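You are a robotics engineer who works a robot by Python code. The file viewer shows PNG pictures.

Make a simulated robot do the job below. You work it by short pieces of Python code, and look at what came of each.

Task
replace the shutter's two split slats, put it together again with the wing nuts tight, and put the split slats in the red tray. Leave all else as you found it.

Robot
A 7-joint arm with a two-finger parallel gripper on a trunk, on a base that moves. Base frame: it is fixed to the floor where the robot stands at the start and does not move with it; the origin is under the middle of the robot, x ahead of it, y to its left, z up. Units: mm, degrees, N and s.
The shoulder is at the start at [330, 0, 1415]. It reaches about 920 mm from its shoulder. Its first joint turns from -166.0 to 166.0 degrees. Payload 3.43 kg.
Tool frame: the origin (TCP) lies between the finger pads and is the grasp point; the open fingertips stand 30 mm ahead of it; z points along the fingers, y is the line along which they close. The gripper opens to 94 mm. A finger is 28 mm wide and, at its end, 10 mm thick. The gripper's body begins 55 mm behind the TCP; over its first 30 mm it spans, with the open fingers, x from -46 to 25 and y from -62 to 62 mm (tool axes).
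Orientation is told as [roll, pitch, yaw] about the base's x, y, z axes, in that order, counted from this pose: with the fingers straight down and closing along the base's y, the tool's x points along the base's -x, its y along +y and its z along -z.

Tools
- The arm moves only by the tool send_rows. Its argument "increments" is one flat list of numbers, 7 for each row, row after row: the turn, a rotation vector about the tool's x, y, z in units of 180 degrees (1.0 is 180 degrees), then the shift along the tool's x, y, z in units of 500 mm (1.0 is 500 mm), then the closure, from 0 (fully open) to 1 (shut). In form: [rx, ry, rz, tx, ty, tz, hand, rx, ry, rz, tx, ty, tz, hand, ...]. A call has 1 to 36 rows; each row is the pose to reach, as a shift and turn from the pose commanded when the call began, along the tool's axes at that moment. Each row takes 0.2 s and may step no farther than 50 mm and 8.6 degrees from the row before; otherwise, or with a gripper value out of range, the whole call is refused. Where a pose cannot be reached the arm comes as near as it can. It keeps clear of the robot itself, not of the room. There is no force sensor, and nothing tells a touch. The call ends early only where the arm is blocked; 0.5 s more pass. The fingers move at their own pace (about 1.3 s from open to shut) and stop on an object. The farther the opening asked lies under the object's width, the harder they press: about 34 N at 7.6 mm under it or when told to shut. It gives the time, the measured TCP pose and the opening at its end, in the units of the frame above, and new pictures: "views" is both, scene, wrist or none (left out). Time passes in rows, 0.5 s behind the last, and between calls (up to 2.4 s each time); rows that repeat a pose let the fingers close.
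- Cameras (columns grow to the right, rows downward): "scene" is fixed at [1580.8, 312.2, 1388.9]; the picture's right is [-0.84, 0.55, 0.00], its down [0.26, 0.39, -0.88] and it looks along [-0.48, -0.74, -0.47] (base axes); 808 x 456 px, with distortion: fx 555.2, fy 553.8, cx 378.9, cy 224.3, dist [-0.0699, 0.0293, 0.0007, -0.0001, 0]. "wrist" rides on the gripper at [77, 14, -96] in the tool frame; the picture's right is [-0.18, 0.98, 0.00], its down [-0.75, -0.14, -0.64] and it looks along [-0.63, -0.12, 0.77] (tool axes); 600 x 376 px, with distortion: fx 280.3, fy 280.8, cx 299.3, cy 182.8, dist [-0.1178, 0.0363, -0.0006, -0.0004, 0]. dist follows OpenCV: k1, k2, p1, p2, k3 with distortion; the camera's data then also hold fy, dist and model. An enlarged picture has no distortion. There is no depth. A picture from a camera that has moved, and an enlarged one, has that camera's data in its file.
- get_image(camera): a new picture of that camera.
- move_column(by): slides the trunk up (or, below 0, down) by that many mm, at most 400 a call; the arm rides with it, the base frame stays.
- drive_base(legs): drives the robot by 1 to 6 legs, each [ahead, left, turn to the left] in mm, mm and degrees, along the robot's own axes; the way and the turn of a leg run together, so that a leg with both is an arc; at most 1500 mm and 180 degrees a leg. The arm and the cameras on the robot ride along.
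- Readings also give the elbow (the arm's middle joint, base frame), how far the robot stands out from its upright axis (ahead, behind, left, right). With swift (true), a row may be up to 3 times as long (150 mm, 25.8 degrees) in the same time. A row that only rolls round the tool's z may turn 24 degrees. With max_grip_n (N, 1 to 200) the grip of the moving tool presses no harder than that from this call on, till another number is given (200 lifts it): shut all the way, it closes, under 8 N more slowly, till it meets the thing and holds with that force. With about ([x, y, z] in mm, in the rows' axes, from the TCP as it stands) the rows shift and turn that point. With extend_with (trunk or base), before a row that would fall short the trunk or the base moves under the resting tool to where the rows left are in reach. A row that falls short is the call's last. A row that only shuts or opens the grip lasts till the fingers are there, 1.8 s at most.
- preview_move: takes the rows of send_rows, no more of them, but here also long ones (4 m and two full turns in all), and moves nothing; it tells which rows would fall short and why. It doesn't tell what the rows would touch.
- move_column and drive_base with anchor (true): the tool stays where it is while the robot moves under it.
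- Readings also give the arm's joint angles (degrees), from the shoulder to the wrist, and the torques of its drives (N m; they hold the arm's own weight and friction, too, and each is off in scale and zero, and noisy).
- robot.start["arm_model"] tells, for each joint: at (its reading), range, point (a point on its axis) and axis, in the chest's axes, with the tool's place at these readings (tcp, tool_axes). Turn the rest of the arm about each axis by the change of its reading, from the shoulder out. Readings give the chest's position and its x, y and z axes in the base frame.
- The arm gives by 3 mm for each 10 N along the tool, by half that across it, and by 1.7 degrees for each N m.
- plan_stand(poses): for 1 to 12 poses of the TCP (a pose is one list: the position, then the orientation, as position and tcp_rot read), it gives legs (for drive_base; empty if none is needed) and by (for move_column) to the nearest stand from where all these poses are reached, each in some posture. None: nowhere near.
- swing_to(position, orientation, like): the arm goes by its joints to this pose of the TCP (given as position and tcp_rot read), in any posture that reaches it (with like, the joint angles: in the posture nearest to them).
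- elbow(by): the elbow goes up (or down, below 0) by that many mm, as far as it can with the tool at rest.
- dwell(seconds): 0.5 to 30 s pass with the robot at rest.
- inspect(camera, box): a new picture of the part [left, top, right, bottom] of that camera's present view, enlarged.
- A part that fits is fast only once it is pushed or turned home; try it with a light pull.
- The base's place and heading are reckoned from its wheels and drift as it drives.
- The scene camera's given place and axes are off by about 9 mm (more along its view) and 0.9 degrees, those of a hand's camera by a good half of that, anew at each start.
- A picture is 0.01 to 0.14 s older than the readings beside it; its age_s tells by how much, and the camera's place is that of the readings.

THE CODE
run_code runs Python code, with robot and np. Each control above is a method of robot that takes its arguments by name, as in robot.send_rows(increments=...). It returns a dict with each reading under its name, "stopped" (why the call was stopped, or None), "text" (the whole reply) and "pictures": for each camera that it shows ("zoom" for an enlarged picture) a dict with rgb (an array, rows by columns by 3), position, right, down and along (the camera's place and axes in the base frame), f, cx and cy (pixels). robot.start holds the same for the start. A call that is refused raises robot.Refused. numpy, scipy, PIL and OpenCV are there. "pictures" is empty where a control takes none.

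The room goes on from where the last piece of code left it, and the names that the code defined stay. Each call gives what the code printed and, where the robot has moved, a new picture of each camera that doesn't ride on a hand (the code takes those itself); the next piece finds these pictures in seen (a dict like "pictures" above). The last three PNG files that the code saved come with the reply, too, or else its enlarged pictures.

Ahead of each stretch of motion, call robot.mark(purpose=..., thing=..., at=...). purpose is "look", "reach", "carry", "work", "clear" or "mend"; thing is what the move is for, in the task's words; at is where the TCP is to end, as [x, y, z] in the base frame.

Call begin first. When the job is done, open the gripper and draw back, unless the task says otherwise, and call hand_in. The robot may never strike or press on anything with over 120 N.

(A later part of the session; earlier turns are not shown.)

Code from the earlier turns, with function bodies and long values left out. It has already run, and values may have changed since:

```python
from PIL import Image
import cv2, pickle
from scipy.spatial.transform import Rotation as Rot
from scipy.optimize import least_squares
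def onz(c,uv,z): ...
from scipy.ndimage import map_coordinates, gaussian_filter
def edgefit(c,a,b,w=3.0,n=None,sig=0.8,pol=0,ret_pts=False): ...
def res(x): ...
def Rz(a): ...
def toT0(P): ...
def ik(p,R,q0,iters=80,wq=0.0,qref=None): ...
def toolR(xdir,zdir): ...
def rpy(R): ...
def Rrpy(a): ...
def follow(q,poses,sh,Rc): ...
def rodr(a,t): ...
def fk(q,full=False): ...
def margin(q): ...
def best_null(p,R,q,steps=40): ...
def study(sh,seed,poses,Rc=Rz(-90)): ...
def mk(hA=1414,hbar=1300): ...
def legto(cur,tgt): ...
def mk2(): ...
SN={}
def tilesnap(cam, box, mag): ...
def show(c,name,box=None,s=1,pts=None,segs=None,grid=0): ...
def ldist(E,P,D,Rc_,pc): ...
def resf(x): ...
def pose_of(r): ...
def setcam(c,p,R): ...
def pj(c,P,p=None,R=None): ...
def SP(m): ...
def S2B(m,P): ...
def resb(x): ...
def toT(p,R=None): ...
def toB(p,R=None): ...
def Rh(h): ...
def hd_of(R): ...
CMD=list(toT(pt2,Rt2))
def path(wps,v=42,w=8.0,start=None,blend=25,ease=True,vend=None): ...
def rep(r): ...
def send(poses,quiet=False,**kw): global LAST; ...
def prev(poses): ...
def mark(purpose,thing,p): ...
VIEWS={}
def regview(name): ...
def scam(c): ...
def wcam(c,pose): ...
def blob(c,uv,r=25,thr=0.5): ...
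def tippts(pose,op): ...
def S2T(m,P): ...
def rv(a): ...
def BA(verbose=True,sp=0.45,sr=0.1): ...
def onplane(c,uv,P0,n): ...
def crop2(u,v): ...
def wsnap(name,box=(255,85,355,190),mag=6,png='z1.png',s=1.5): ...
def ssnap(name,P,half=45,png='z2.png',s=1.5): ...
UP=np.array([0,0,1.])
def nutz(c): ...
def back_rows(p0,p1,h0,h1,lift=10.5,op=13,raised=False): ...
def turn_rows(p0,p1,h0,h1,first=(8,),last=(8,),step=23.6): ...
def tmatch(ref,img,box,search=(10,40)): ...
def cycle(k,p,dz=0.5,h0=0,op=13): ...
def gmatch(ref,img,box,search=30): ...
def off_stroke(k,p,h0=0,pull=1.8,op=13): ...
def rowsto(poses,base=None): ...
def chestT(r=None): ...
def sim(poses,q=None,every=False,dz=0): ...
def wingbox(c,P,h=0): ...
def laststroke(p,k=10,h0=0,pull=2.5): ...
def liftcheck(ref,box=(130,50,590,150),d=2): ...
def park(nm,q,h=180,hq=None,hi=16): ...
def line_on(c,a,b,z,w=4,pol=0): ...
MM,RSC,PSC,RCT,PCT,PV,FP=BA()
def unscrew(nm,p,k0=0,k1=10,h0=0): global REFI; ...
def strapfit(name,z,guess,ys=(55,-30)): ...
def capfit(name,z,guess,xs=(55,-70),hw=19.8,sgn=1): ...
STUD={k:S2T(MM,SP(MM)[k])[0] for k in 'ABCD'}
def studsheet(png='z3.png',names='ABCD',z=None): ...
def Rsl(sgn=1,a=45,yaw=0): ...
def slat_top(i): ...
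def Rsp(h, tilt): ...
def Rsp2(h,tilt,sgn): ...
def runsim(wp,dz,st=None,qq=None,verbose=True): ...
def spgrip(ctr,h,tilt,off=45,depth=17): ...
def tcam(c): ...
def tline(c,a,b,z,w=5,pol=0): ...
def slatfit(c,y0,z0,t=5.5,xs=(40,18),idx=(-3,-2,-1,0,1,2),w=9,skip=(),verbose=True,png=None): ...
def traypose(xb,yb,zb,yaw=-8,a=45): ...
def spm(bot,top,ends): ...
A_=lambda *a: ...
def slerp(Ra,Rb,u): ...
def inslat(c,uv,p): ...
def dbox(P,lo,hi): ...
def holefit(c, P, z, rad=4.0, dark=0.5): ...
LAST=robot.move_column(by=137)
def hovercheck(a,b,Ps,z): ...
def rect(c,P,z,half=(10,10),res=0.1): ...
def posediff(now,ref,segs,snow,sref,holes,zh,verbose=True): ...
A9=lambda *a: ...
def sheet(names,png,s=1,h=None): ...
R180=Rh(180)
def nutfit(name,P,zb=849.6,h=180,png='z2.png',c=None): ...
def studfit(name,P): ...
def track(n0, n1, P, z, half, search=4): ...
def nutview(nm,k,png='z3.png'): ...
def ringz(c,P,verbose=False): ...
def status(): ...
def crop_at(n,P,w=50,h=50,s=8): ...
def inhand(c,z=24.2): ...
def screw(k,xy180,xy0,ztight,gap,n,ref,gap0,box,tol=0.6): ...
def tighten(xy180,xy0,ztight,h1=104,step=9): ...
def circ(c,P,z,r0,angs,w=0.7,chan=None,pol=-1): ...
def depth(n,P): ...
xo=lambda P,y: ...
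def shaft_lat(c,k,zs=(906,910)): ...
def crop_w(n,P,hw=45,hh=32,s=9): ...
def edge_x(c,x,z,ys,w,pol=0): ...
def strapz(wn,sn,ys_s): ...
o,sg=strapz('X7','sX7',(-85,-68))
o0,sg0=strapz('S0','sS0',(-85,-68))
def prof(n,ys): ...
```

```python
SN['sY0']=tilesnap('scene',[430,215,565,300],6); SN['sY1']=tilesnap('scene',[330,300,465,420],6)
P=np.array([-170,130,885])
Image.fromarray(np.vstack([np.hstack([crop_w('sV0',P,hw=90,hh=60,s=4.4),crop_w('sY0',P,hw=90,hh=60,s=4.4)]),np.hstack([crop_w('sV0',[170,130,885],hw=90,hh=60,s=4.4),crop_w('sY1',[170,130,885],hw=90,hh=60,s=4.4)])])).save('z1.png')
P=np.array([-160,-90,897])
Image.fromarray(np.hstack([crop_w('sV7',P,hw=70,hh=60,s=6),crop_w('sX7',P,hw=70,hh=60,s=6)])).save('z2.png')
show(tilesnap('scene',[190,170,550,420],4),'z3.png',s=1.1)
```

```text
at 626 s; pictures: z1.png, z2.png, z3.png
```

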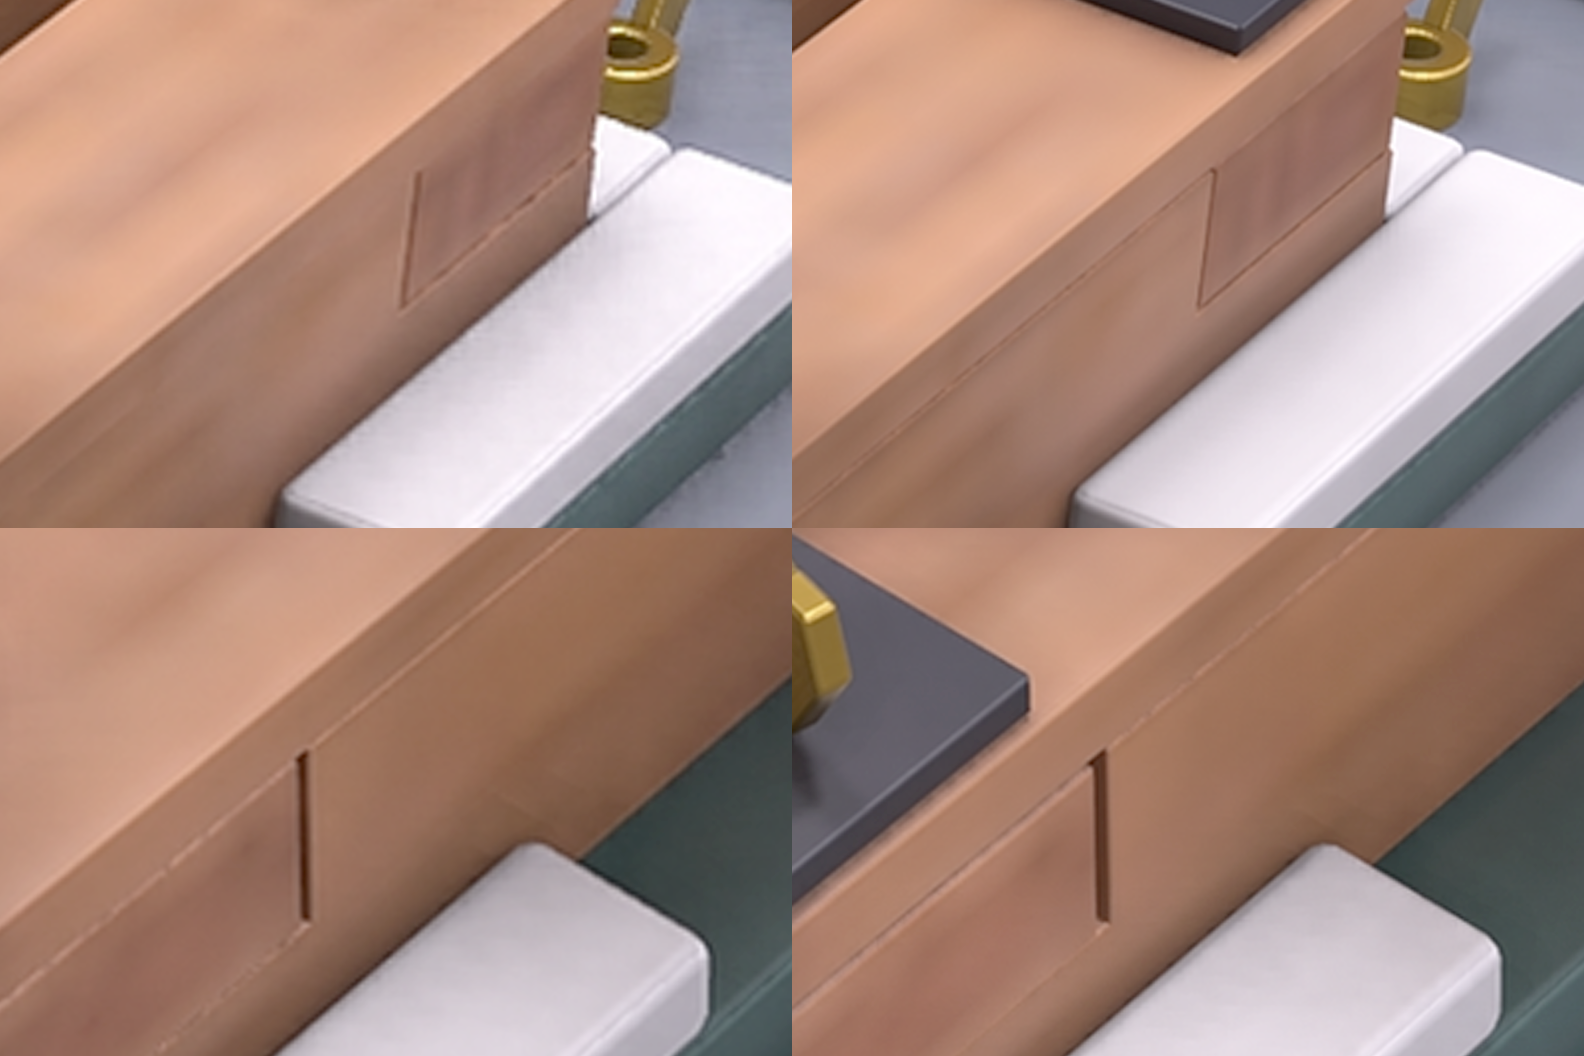

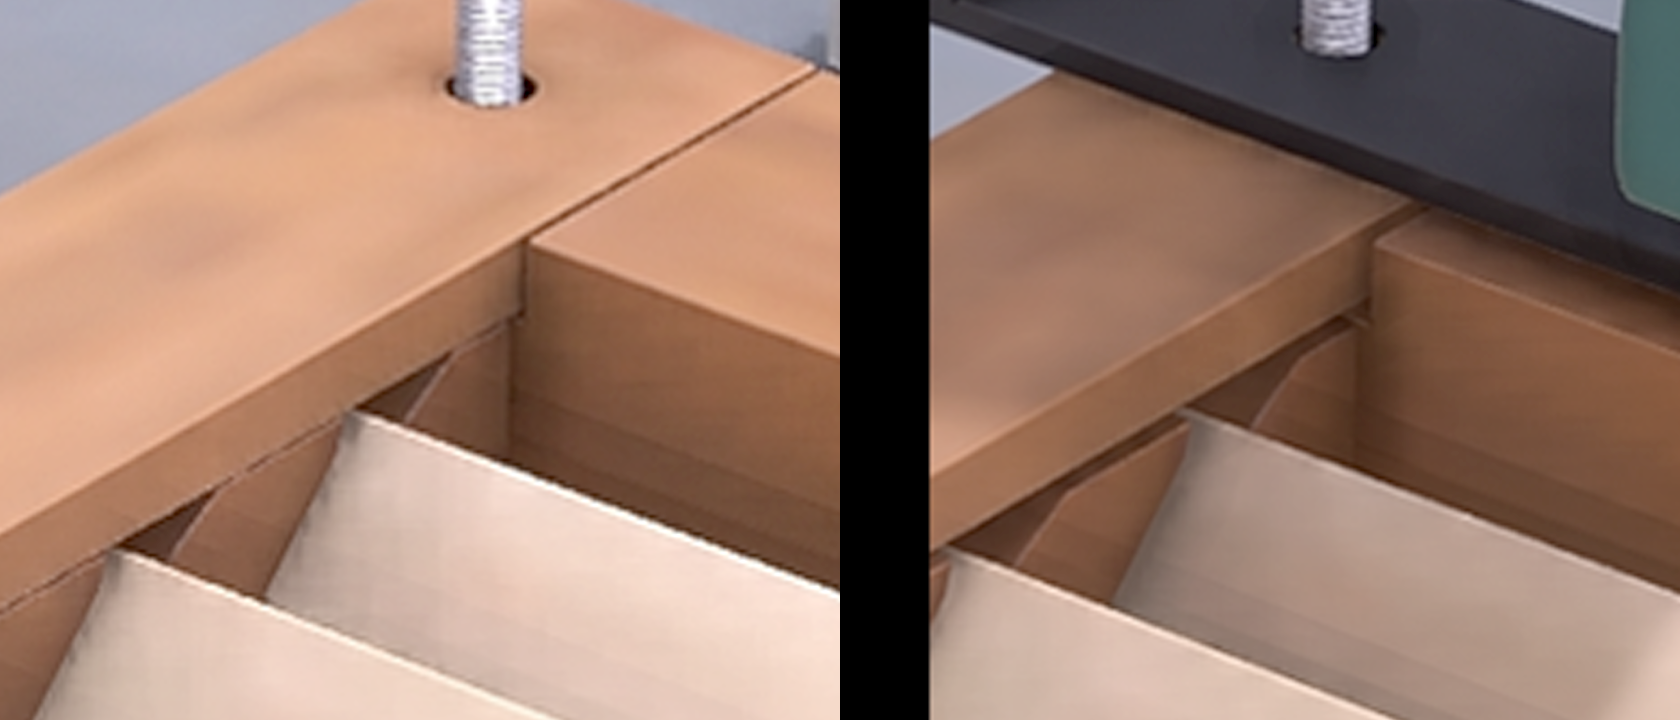

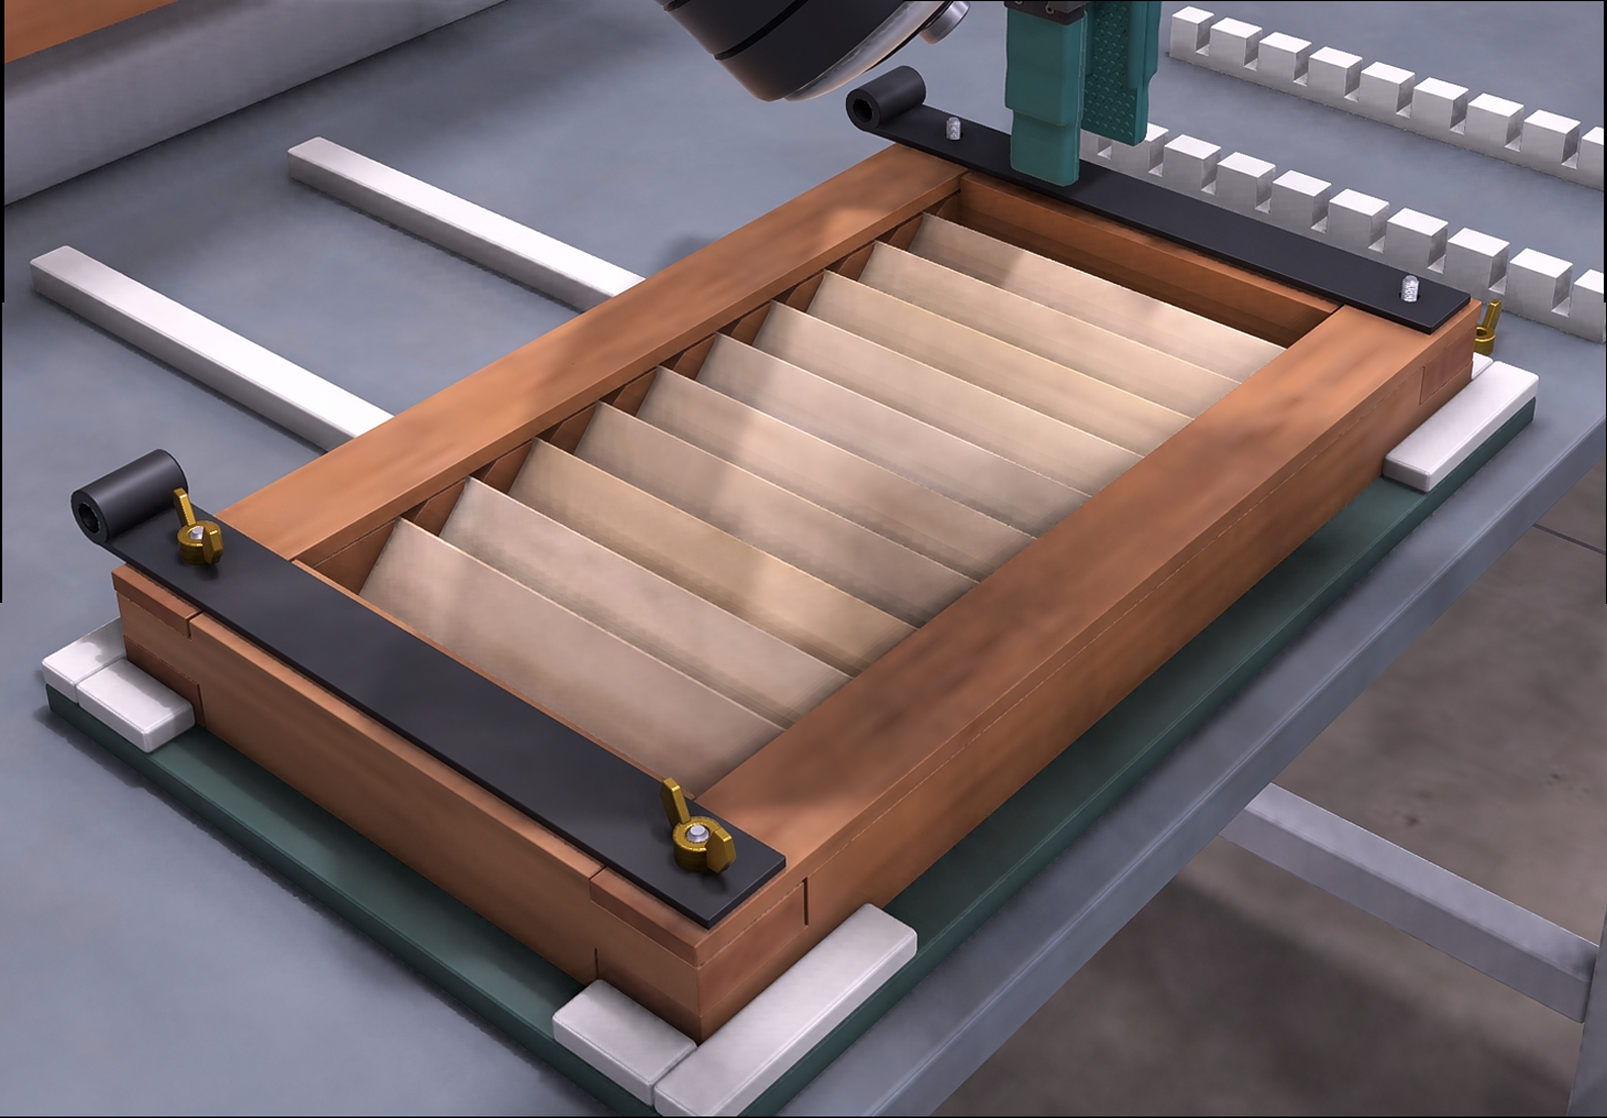

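```python
qn=np.array([-274.0,-107.4,888.8])
pp=path([([-215,-60,965],Rh(112),30),([-268,-102,950],Rh(176),14),(qn+20*UP,R180,13,16)],blend=20,v=40,w=8.2)
s_=sim(pp); print(all(o[1] for o in s_),s_[-1][0].round(0),s_[-1][2].round(0),len(pp)); prev(pp)
mark('reach','wing nut',qn); send(pp)
c=wsnap('nC1',box=(240,30,360,160),png='z1.png',s=1.0); nC=nutfit('nC1',qn)
```

```text
True [ -10.   19.   84.  103.  -20. -105. -127.] [ -36.  123. 1066.] 15
15 rows: every row is in reach
t 629.6 cmd [-274.  -107.4  908.8] h 180.0 err [-1.9 -1.6  1.7] [ 0.2 -0.2  0. ] open 13.1 q [-6.6, 26.4, 87.4, 101.8, -26.9, -101.9, -134.5] tq [-0.35, 8.22, -2.83, 5.61, -0.96, -0.05, 0.08] el [ -11.   94. 1079.] chest z 1413.3 
nC1 ring [-272.35 -107.75] 6.29 hole [-272.54 -107.39] 3.25 wings [-0.87 -0.36] h 178.9
at 630 s; pictures: scene, z1.png, z2.png
```

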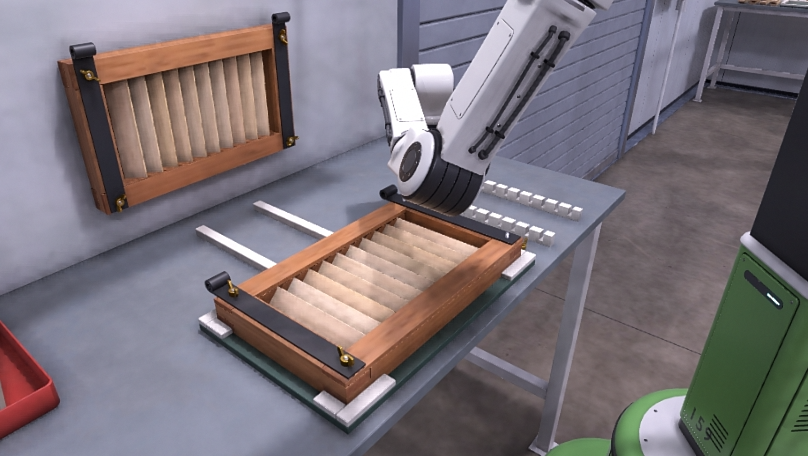

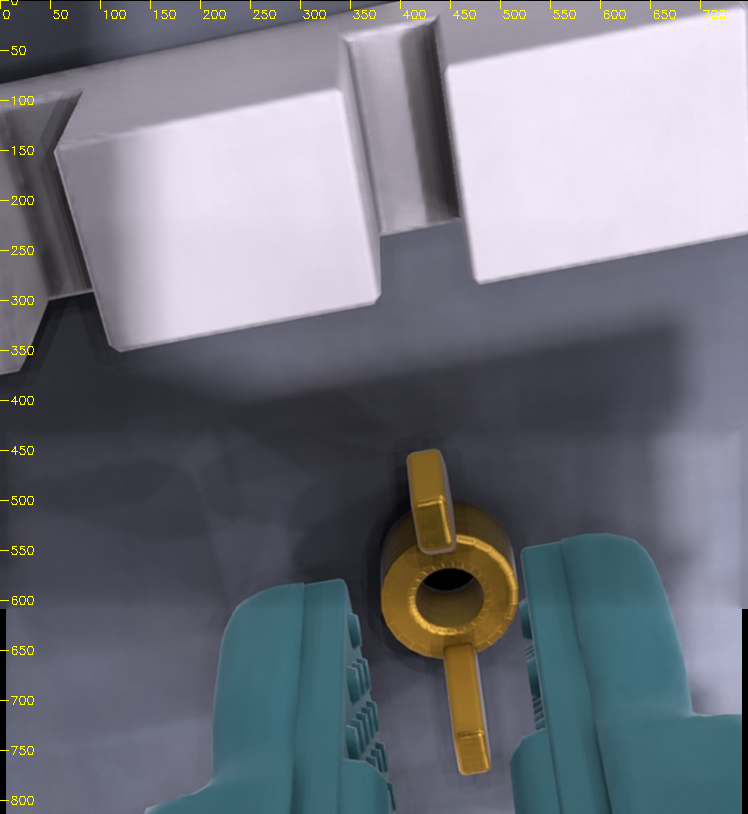

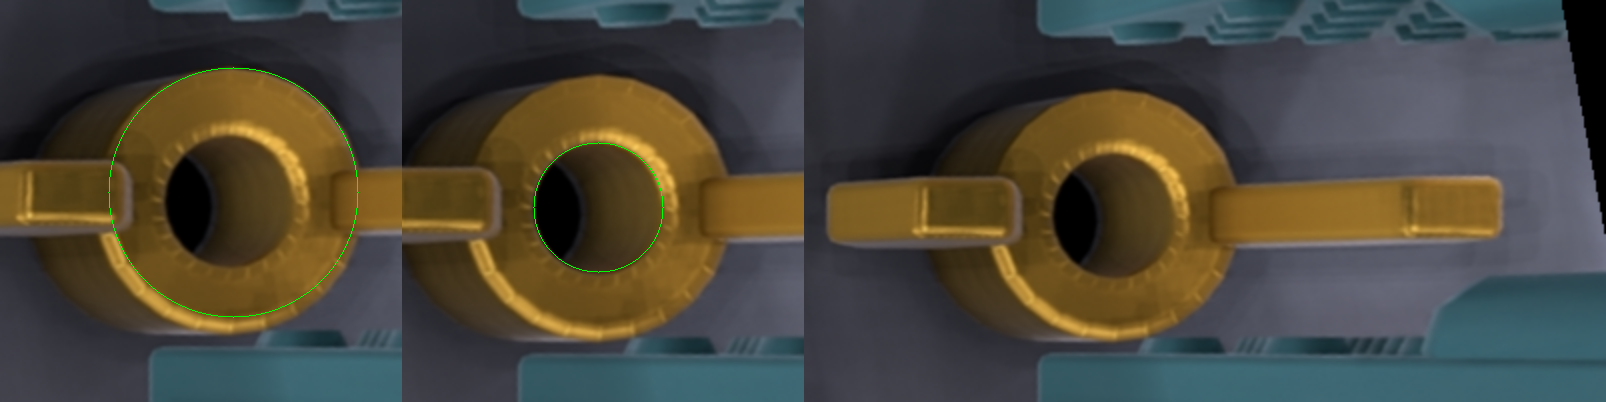

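```python
qn=np.array([-272.6,-107.4,888.8])
mark('reach','wing nut',qn)
send([(qn+13*UP,R180,13),(qn+4.5*UP,R180,13),(qn,R180,12),(qn,R180,0)],quiet=True)
assert 1.5<LAST['opening']<3.2
pn=np.array([-194.8,-108.6,947.5])
pp=path([(qn+[0,0,30],R180,0,12),([-255,-108,968],R180,0),(pn+[-8,0,19],R180,0,22),(pn+14.5*UP,R180,0,6)],blend=16,v=28)
s_=sim(pp); print(all(o[1] for o in s_),s_[-1][0].round(0),s_[-1][2].round(0),len(pp))
mark('carry','wing nut',pn+5*UP); send(pp)
c=wsnap('nC5',box=(200,0,400,150),mag=5,png='z1.png',s=1.2); print('in hand',inhand(c))
cs=nutview('snC5','C')
```

```text
True [ -22.   31.   92.  112.  -33. -108. -129.] [  44.  113. 1097.] 10
t 633.6 cmd [-194.8 -108.6  962. ] h 180.0 err [ 1.  -0.4  1. ] [0.1 0.  0. ] open 2.5 q [-19.1, 37.6, 94.4, 111.3, -38.8, -104.1, -135.6] tq [0.5, 9.33, -4.39, 3.36, -1.03, -0.07, 0.2] el [  66.   89. 1117.] chest z 1412.1 
in hand 14.2
at 634 s; pictures: scene, z1.png, z3.png
```

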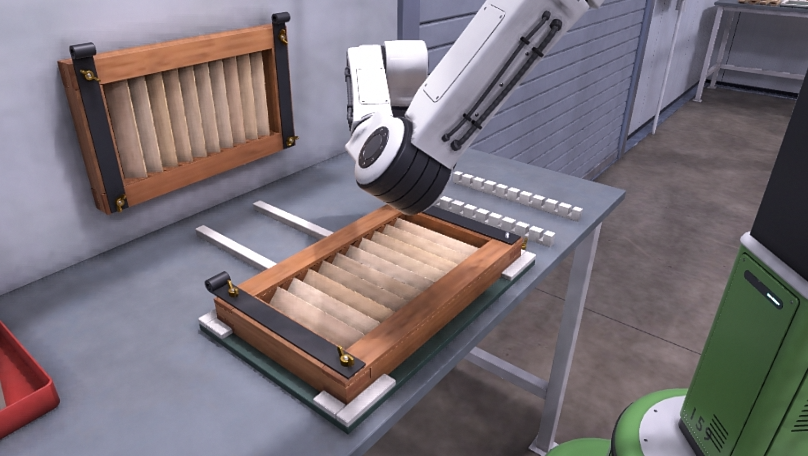

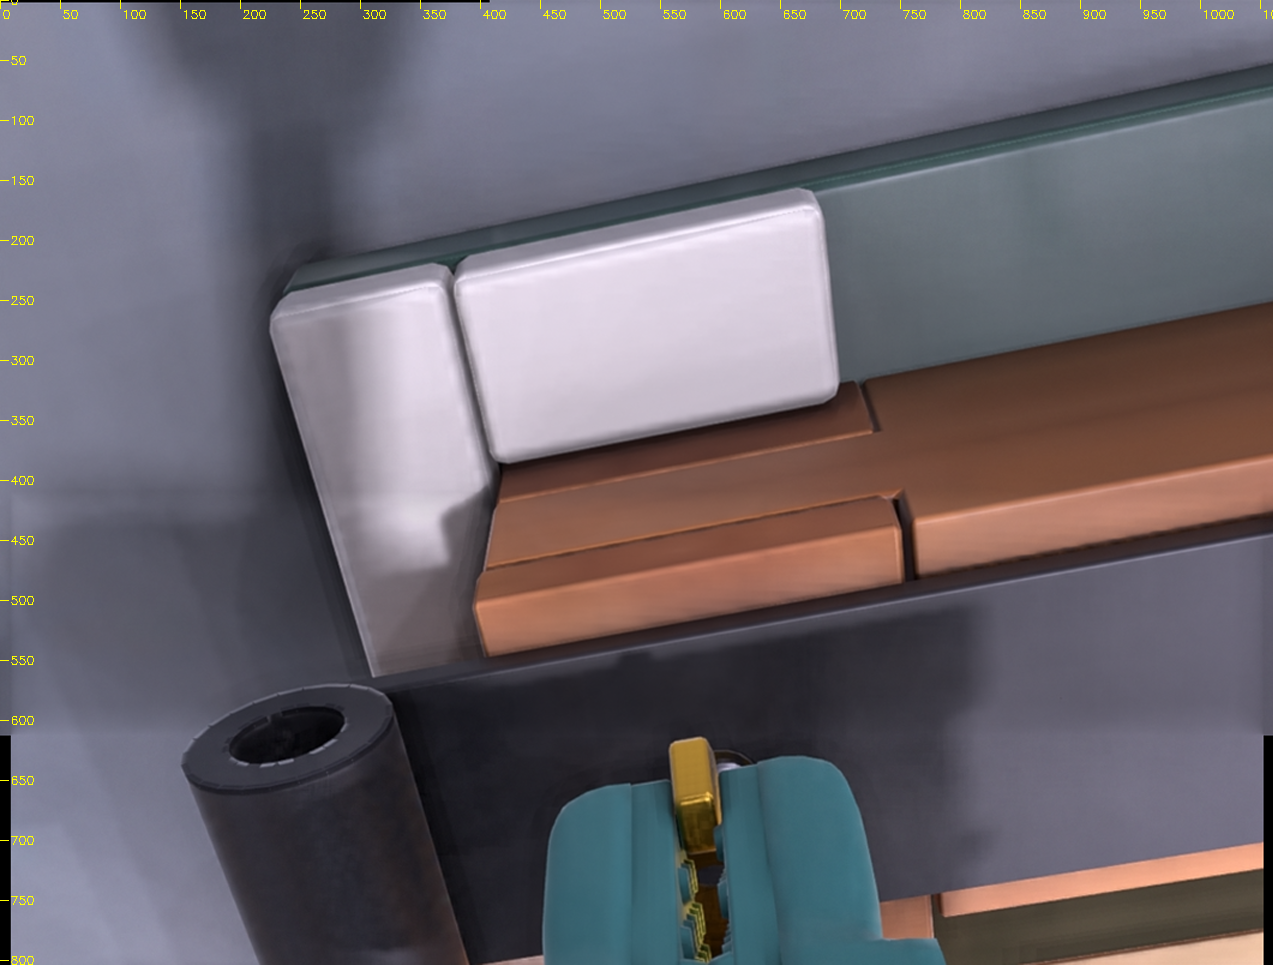

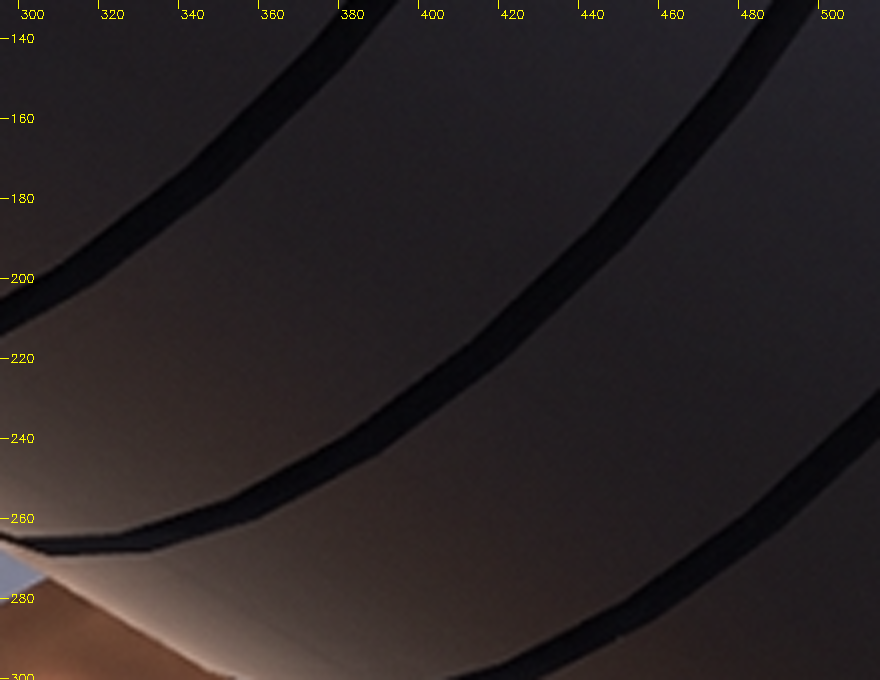

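```python
c5=wcam(SN['nC5'],VIEWS['nC5']['cmd']); c6=wcam(SN['X6'],VIEWS['X6']['cmd'])
def gridrect(c,P,z,half,res=0.05):
    im=rect(c,P,z,half=half,res=res).copy(); im=(255*(im/255.)**0.7).astype(np.uint8)
    for x in range(int(np.ceil(P[0]-half[0])),int(P[0]+half[0])+1):
        if x%5==0: u=int((x-P[0]+half[0])/res); cv2.line(im,(u,0),(u,12),(255,255,0),1); cv2.putText(im,str(x),(u-18,26),0,0.4,(255,255,0),1)
    for y in range(int(np.ceil(P[1]-half[1])),int(P[1]+half[1])+1):
        if y%5==0: v=int((y-P[1]+half[1])/res); cv2.line(im,(0,v),(12,v),(255,255,0),1); cv2.putText(im,str(y),(14,v+4),0,0.4,(255,255,0),1)
    return im
sheet([gridrect(c_,(-205,-106),904.4,(20,28)) for c_ in (c6,c5)],'z1.png',1.0)
def ed(c,a,b,z,w=8,pol=0):
    u,v=pj(c,[[*a,z],[*b,z]]); P,an,sd=line_on(c,u,v,z,w=w,pol=pol); return P[:,:2].mean(0).round(2).tolist(),sd
for nm,c_ in (('X6',c6),('nC5',c5)):
    for lab,a,b,z in (('rail outer x',(-215.8,-86),(-215.8,-72),903.7),('strap outer x',(-211,-125),(-211,-80),907.7),('cap end x',(-215.5,-125),(-215.5,-93),904.5),('cap far y',(-214.6,-129),(-211.8,-129),904.5)):
        try: print(nm,lab,ed(c_,a,b,z,w=12))
        except Exception as e: print(nm,lab,'-')
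```

```text
X6 rail outer x ([-215.08, -78.89], 0.13)
X6 strap outer x ([-210.26, -102.38], 0.13)
X6 cap end x ([-215.32, -108.97], 0.08)
X6 cap far y ([-213.13, -128.17], 0.04)
nC5 rail outer x ([-214.8, -78.86], 0.42)
nC5 strap outer x ([-211.04, -106.81], 0.09)
nC5 cap end x ([-215.03, -108.99], 0.11)
nC5 cap far y -
at 634 s; pictures: z1.png
```

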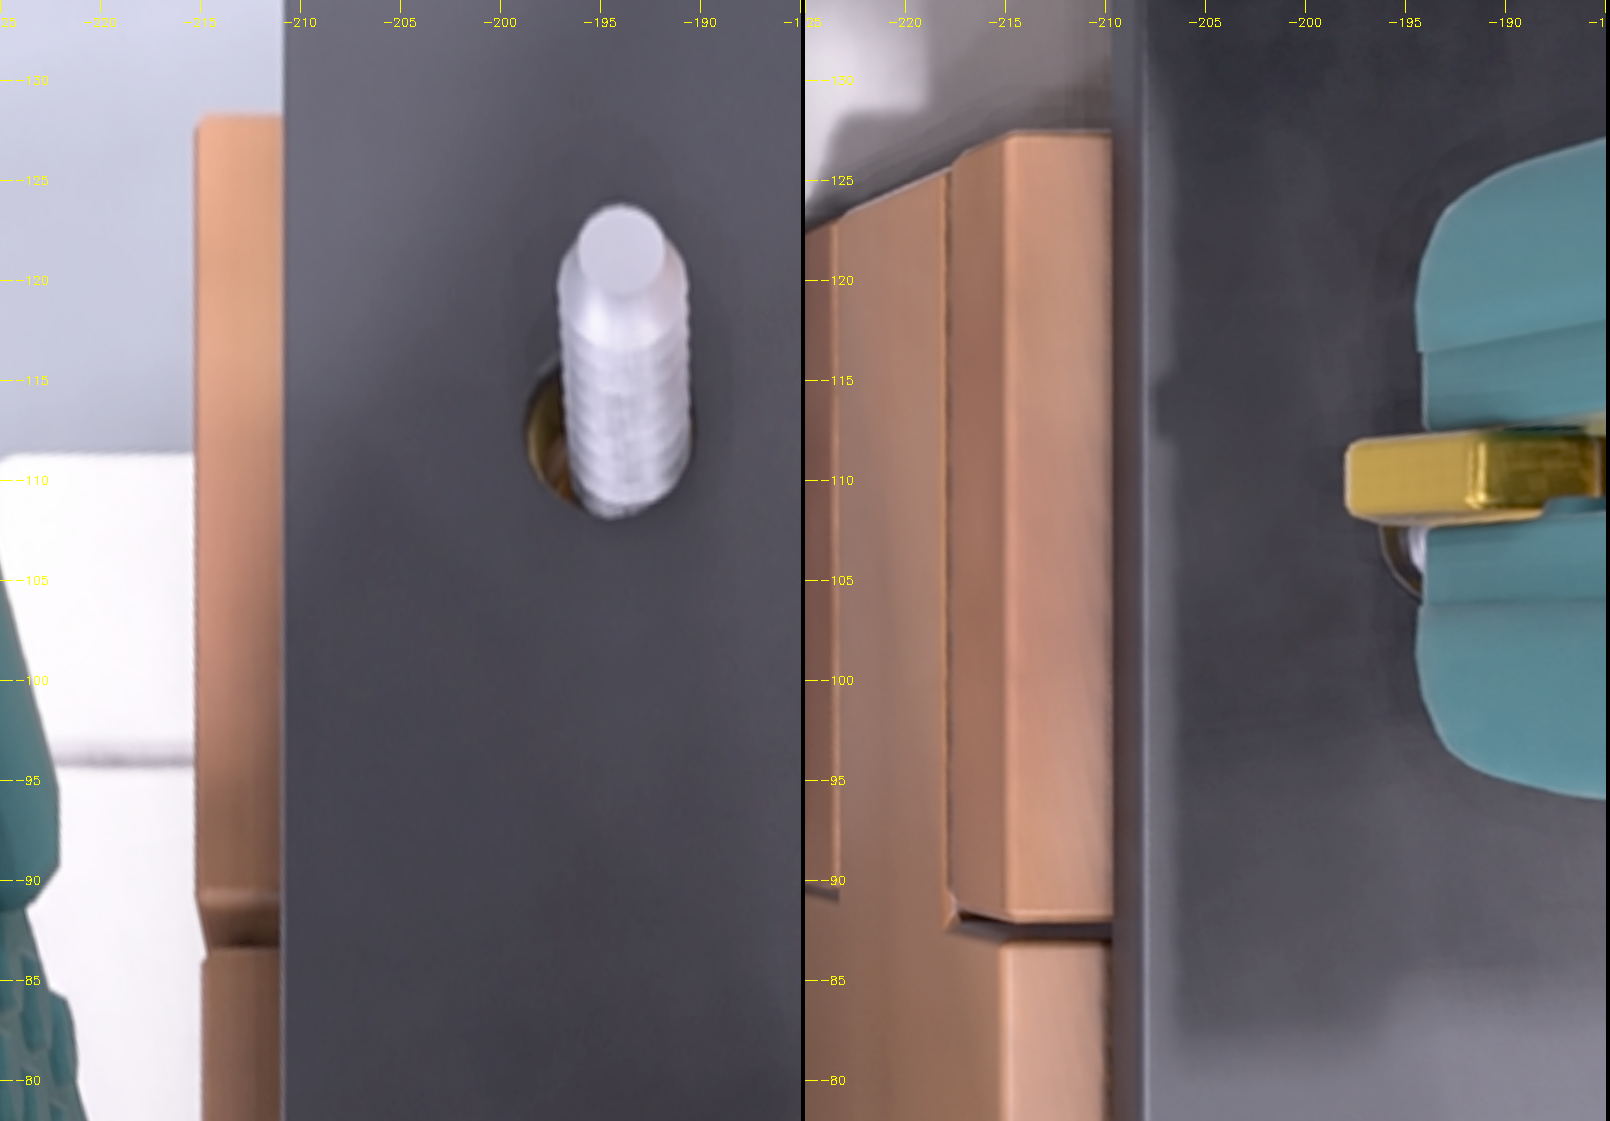

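```python
pn=np.array([-193.1,-107.0,947.5])
mark('carry','wing nut',pn+5*UP)
send([(pn+[-0.5,-0.5,13.8],R180,0),(pn+13*UP,R180,0)])
c=wsnap('nC6',box=(200,0,400,150),mag=5,png='z1.png',s=1.0)
print(track('nC5','nC6',(-213,-108),904.4,(5,23),search=3))
c=wcam(SN['nC6'],VIEWS['nC6']['cmd']); print(ed(c,(-215,-125),(-215,-93),904.5,w=12))
```

```text
t 634.2 cmd [-193.1 -107.   960.5] h 180.0 err [ 0.6 -2.5  1.6] [ 0.1 -0.  -0.1] open 2.5 q [-19.9, 37.6, 95.0, 111.4, -38.7, -103.9, -135.3] tq [-0.06, 8.51, -4.34, 4.46, -0.93, 0.09, 0.05] el [  70.   90. 1114.] chest z 1412.1 
(array([-0.6,  0.2]), 0.96)
([-215.62, -109.0], 0.11)
at 634 s; pictures: scene, z1.png, z2.png
```

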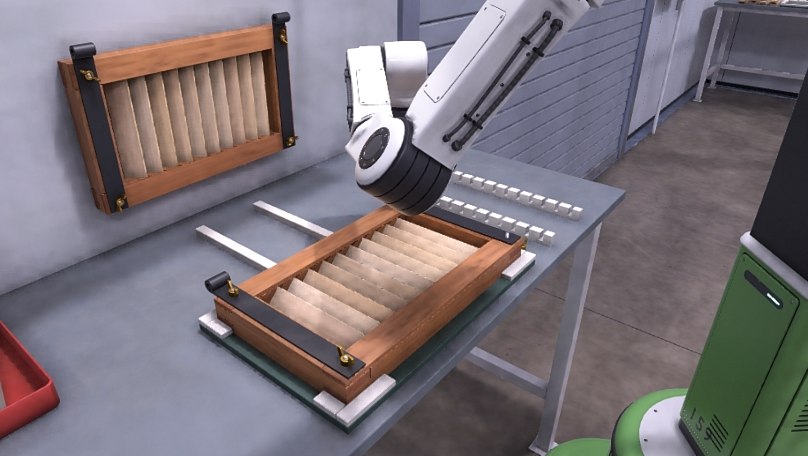

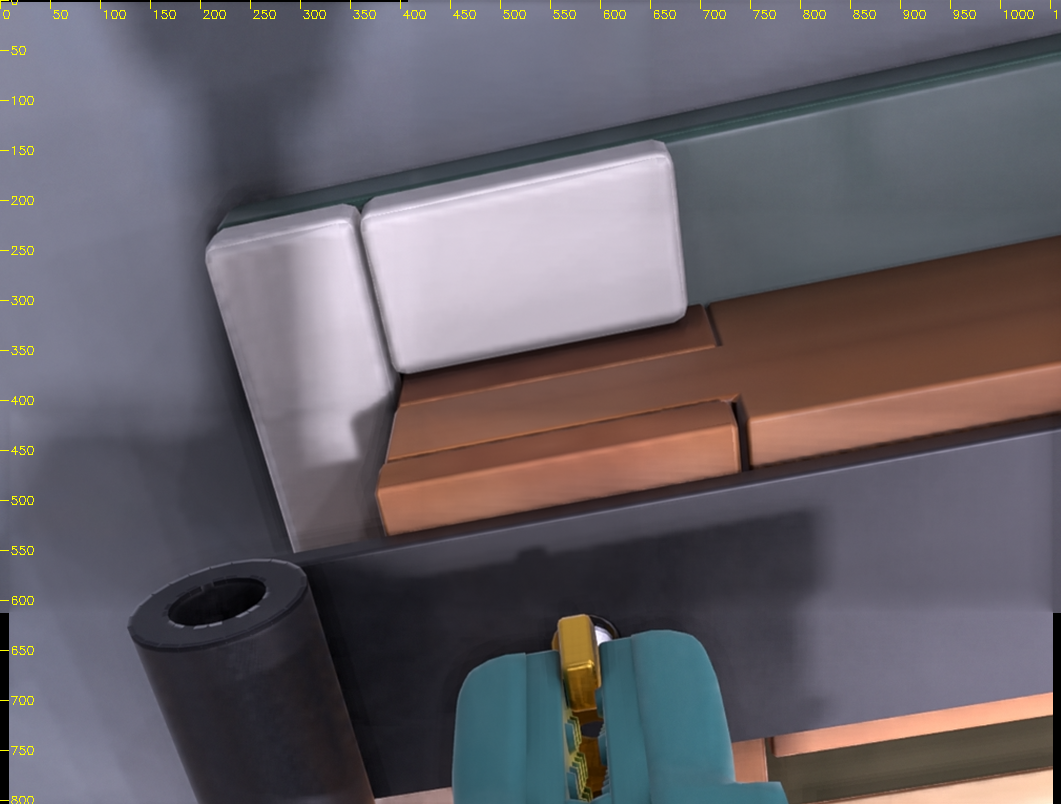

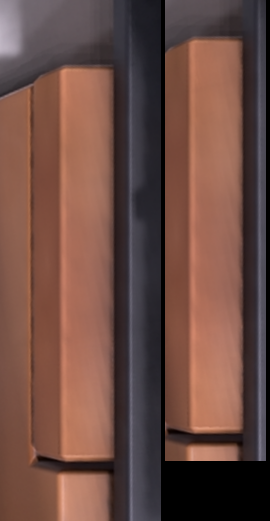

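```python
def relpose(n0,n1,segs):
    """shift of the tool in n1 against its commanded pose, taking n0 as exact; segs: (a,b,z) world segments"""
    c0=wcam(SN[n0],VIEWS[n0]['cmd']); c1=wcam(SN[n1],VIEWS[n1]['cmd']); pose=VIEWS[n1]['cmd']; obs=[]; sg=[]
    for a,b,z in segs:
        try:
            u,v=pj(c0,[[*a,z],[*b,z]]); P,an,sd=line_on(c0,u,v,z,w=9); u,v=pj(c1,P); E,sd2,m,n=edgefit(c1,u,v,w=11,sig=1.0)
        except Exception: continue
        if sd<0.5 and sd2<0.5: obs.append((P,E)); sg.append(E[:,:2]*c1['f']+[c1['cx'],c1['cy']])
    def res(x):
        R=Rot.from_rotvec(np.radians(x[3:])).as_matrix()@pose[1]; pc=pose[0]+x[:3]+R@PCT; Rc=R@RCT; o=[]
        for P,E in obs: n=Rc.T@np.cross(P[0]-pc,P[1]-pc); n/=np.linalg.norm(n[:2]); o+=list(E@n*c1['f']/0.5)
        return np.r_[o,x[3:]/0.15]
    s=least_squares(res,np.zeros(6),loss='soft_l1'); show(SN[n1],'z1.png',s=1.0,segs=sg); print(len(obs),'edges; shift',s.x[:3].round(2),'turn',s.x[3:].round(2),'res',np.abs(s.fun).max().round(1)); return s.x
pn=np.array([-193.5,-106.8,947.5])
mark('carry','wing nut',pn+4.5*UP)
send([(pn+d*UP,R180,0) for d in (11.5,9.6,7.7,6,4.5)])
c=wsnap('nC7',box=(200,0,400,150),mag=5,png='z1.png',s=1.0); print(inhand(c))
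c6=wcam(SN['nC6'],VIEWS['nC6']['cmd'])
sgp=[((420,370),(670,322),871),((215,275),(290,530),871),((668,170),(686,295),871),((420,495),(720,440),904.5),((760,419),(1040,366),903.7),((330,548),(1000,435),907.7),((700,134),(1040,58),857),((305,590),(370,790),917),((383,500),(388,528),904.5)]
segsC=[(onz(c6,np.array([a],float),z)[0][:2],onz(c6,np.array([b],float),z)[0][:2],z) for a,b,z in sgp]
x=relpose('nC6','nC7',segsC)
```

```text
t 635.3 cmd [-193.5 -106.8  952. ] h 180.0 err [-0.6 -1.8  1.8] [ 0.   0.  -0.1] open 2.5 q [-20.3, 37.2, 95.8, 110.7, -38.0, -102.9, -134.9] tq [-0.35, 8.42, -3.89, 3.02, -1.02, 0.08, 0.14] el [  65.   97. 1115.] chest z 1412.2 
14.2
7 edges; shift [-0.1  -0.23  1.33] turn [0.08 0.11 0.09] res 7.2
at 635 s; pictures: scene, z1.png
```

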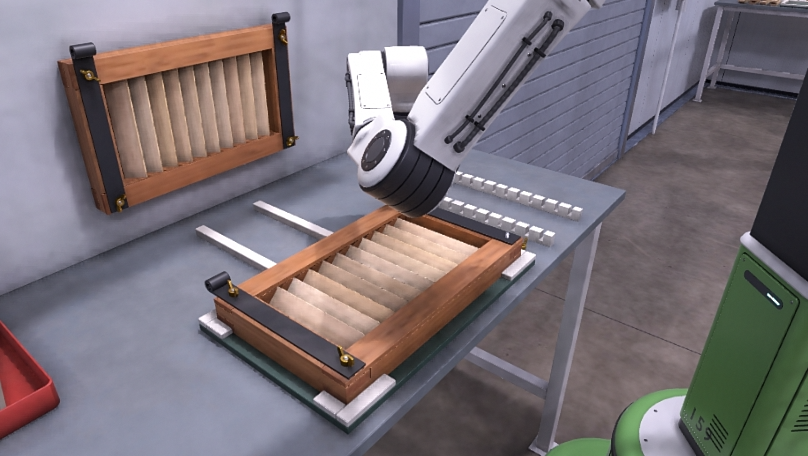

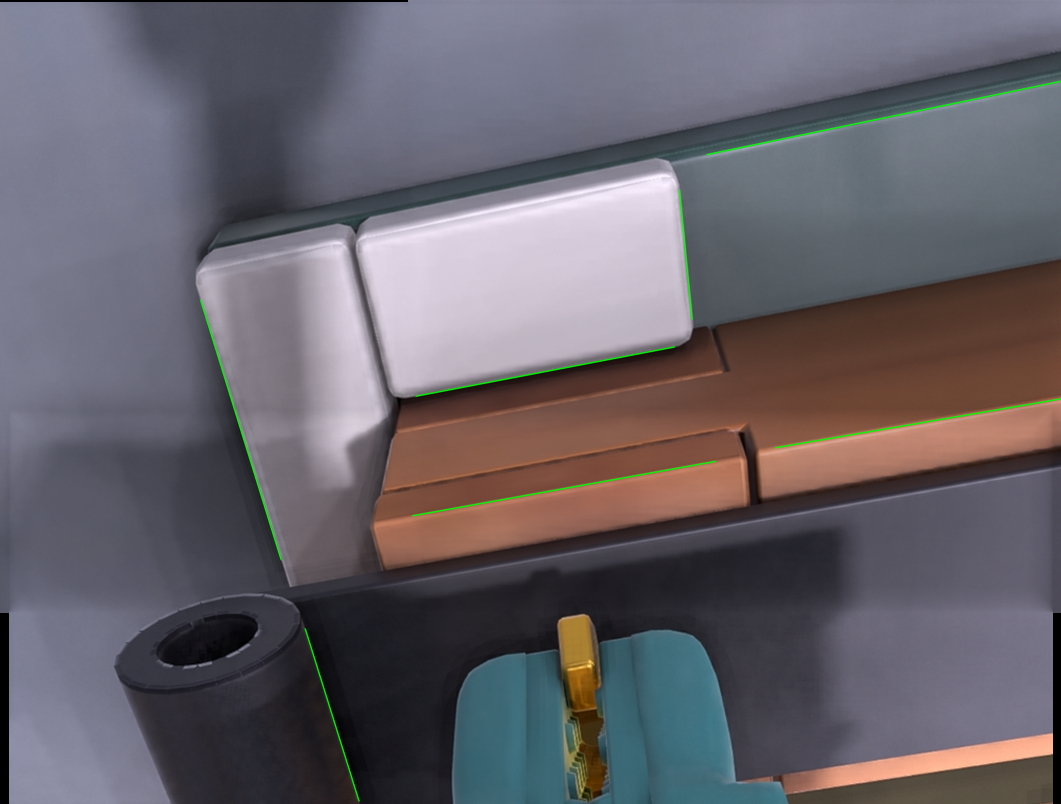

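```python
b=np.array([-194.2,-107.8,951.8])
mark('work','wing nut',b)
send(turn_rows(CMD[0].copy(),b,180,0,first=(4,8,14)))
status()
cs=nutview('snC7','C',png='z3.png'); print(ringz(cs,STUD['C'],True))
wsnap('wC7',png='z1.png'); print(inhand(SN['wC7']))
```

```text
t 637.9 cmd [-194.2 -107.8  951.8] h 0.0 err [-0.8  0.2  1.4] [ 0.3  0.1 -0.3] open 2.5 q [-0.5, 74.3, 118.9, 106.7, -65.3, -68.5, 17.2] tq [-0.17, 15.2, -5.23, -0.71, -0.29, -0.26, 0.15] el [ 101.  -50. 1293.] chest z 1411.6 
h cmd 0.0 lag -0.3 open 2.5 j7 0.15 err [-0.8  0.2  1.4] q7 17.2
[912.35 912.5  912.6  912.55 912.55 912.65]
912.55
14.2
at 638 s; pictures: scene, z3.png, z1.png
```

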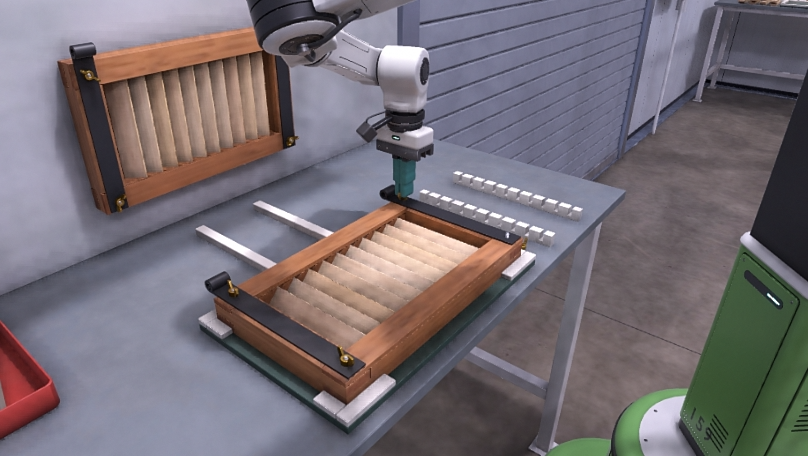

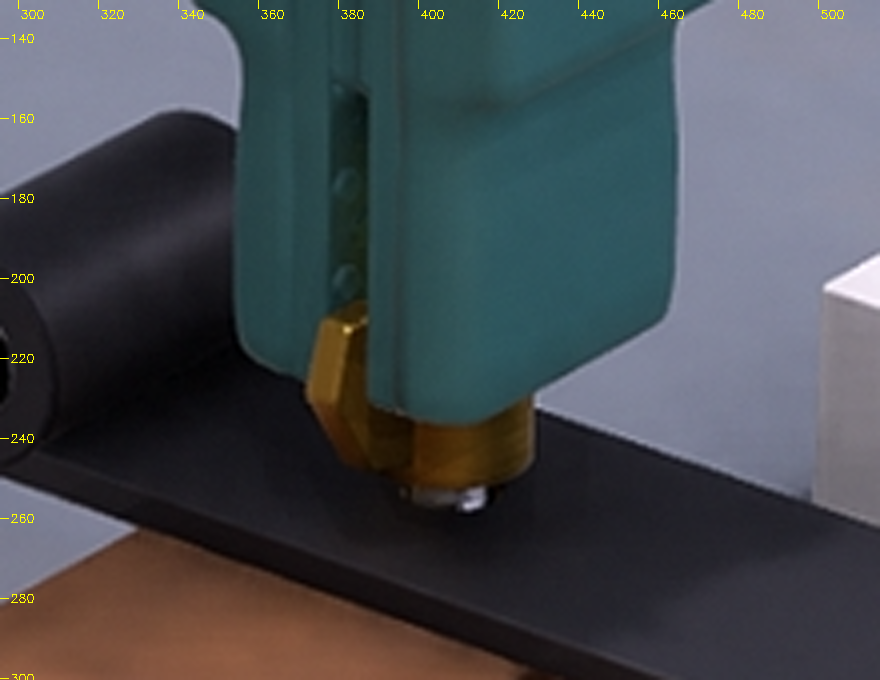

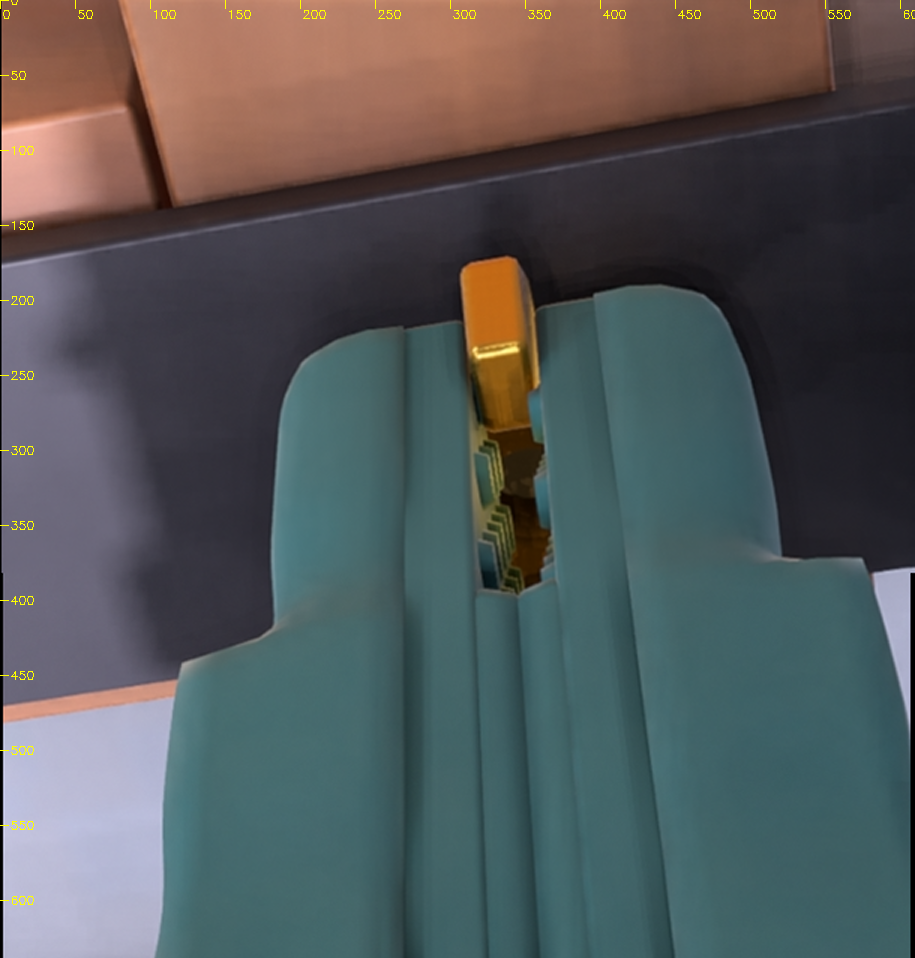

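```python
xyC180=np.array([-193.6,-107.1]); xyC0=np.array([-194.2,-107.8]); boxC=(369,204,388,246)
gapC=screw('C',xyC180,xyC0,947.6,5.0,2,'snC7',5.0,boxC)
print(ringz(scam(SN['u']),STUD['C'],True))
wsnap('wC8',png='z1.png'); print(inhand(SN['wC8']))
```

```text
gap 4.5 seen 4.48 (0.93) open 2.5 j7 0.16 err [ 0.8 -0.4  1.2] h -0.4
gap 4.0 seen 3.95 (0.95) open 2.5 j7 0.08 err [ 0.6 -0.4  1.2] h -0.1
[911.7  911.7  911.7  911.9  911.65 911.75]
911.7
12.95
at 650 s; pictures: scene, z3.png, z1.png
```

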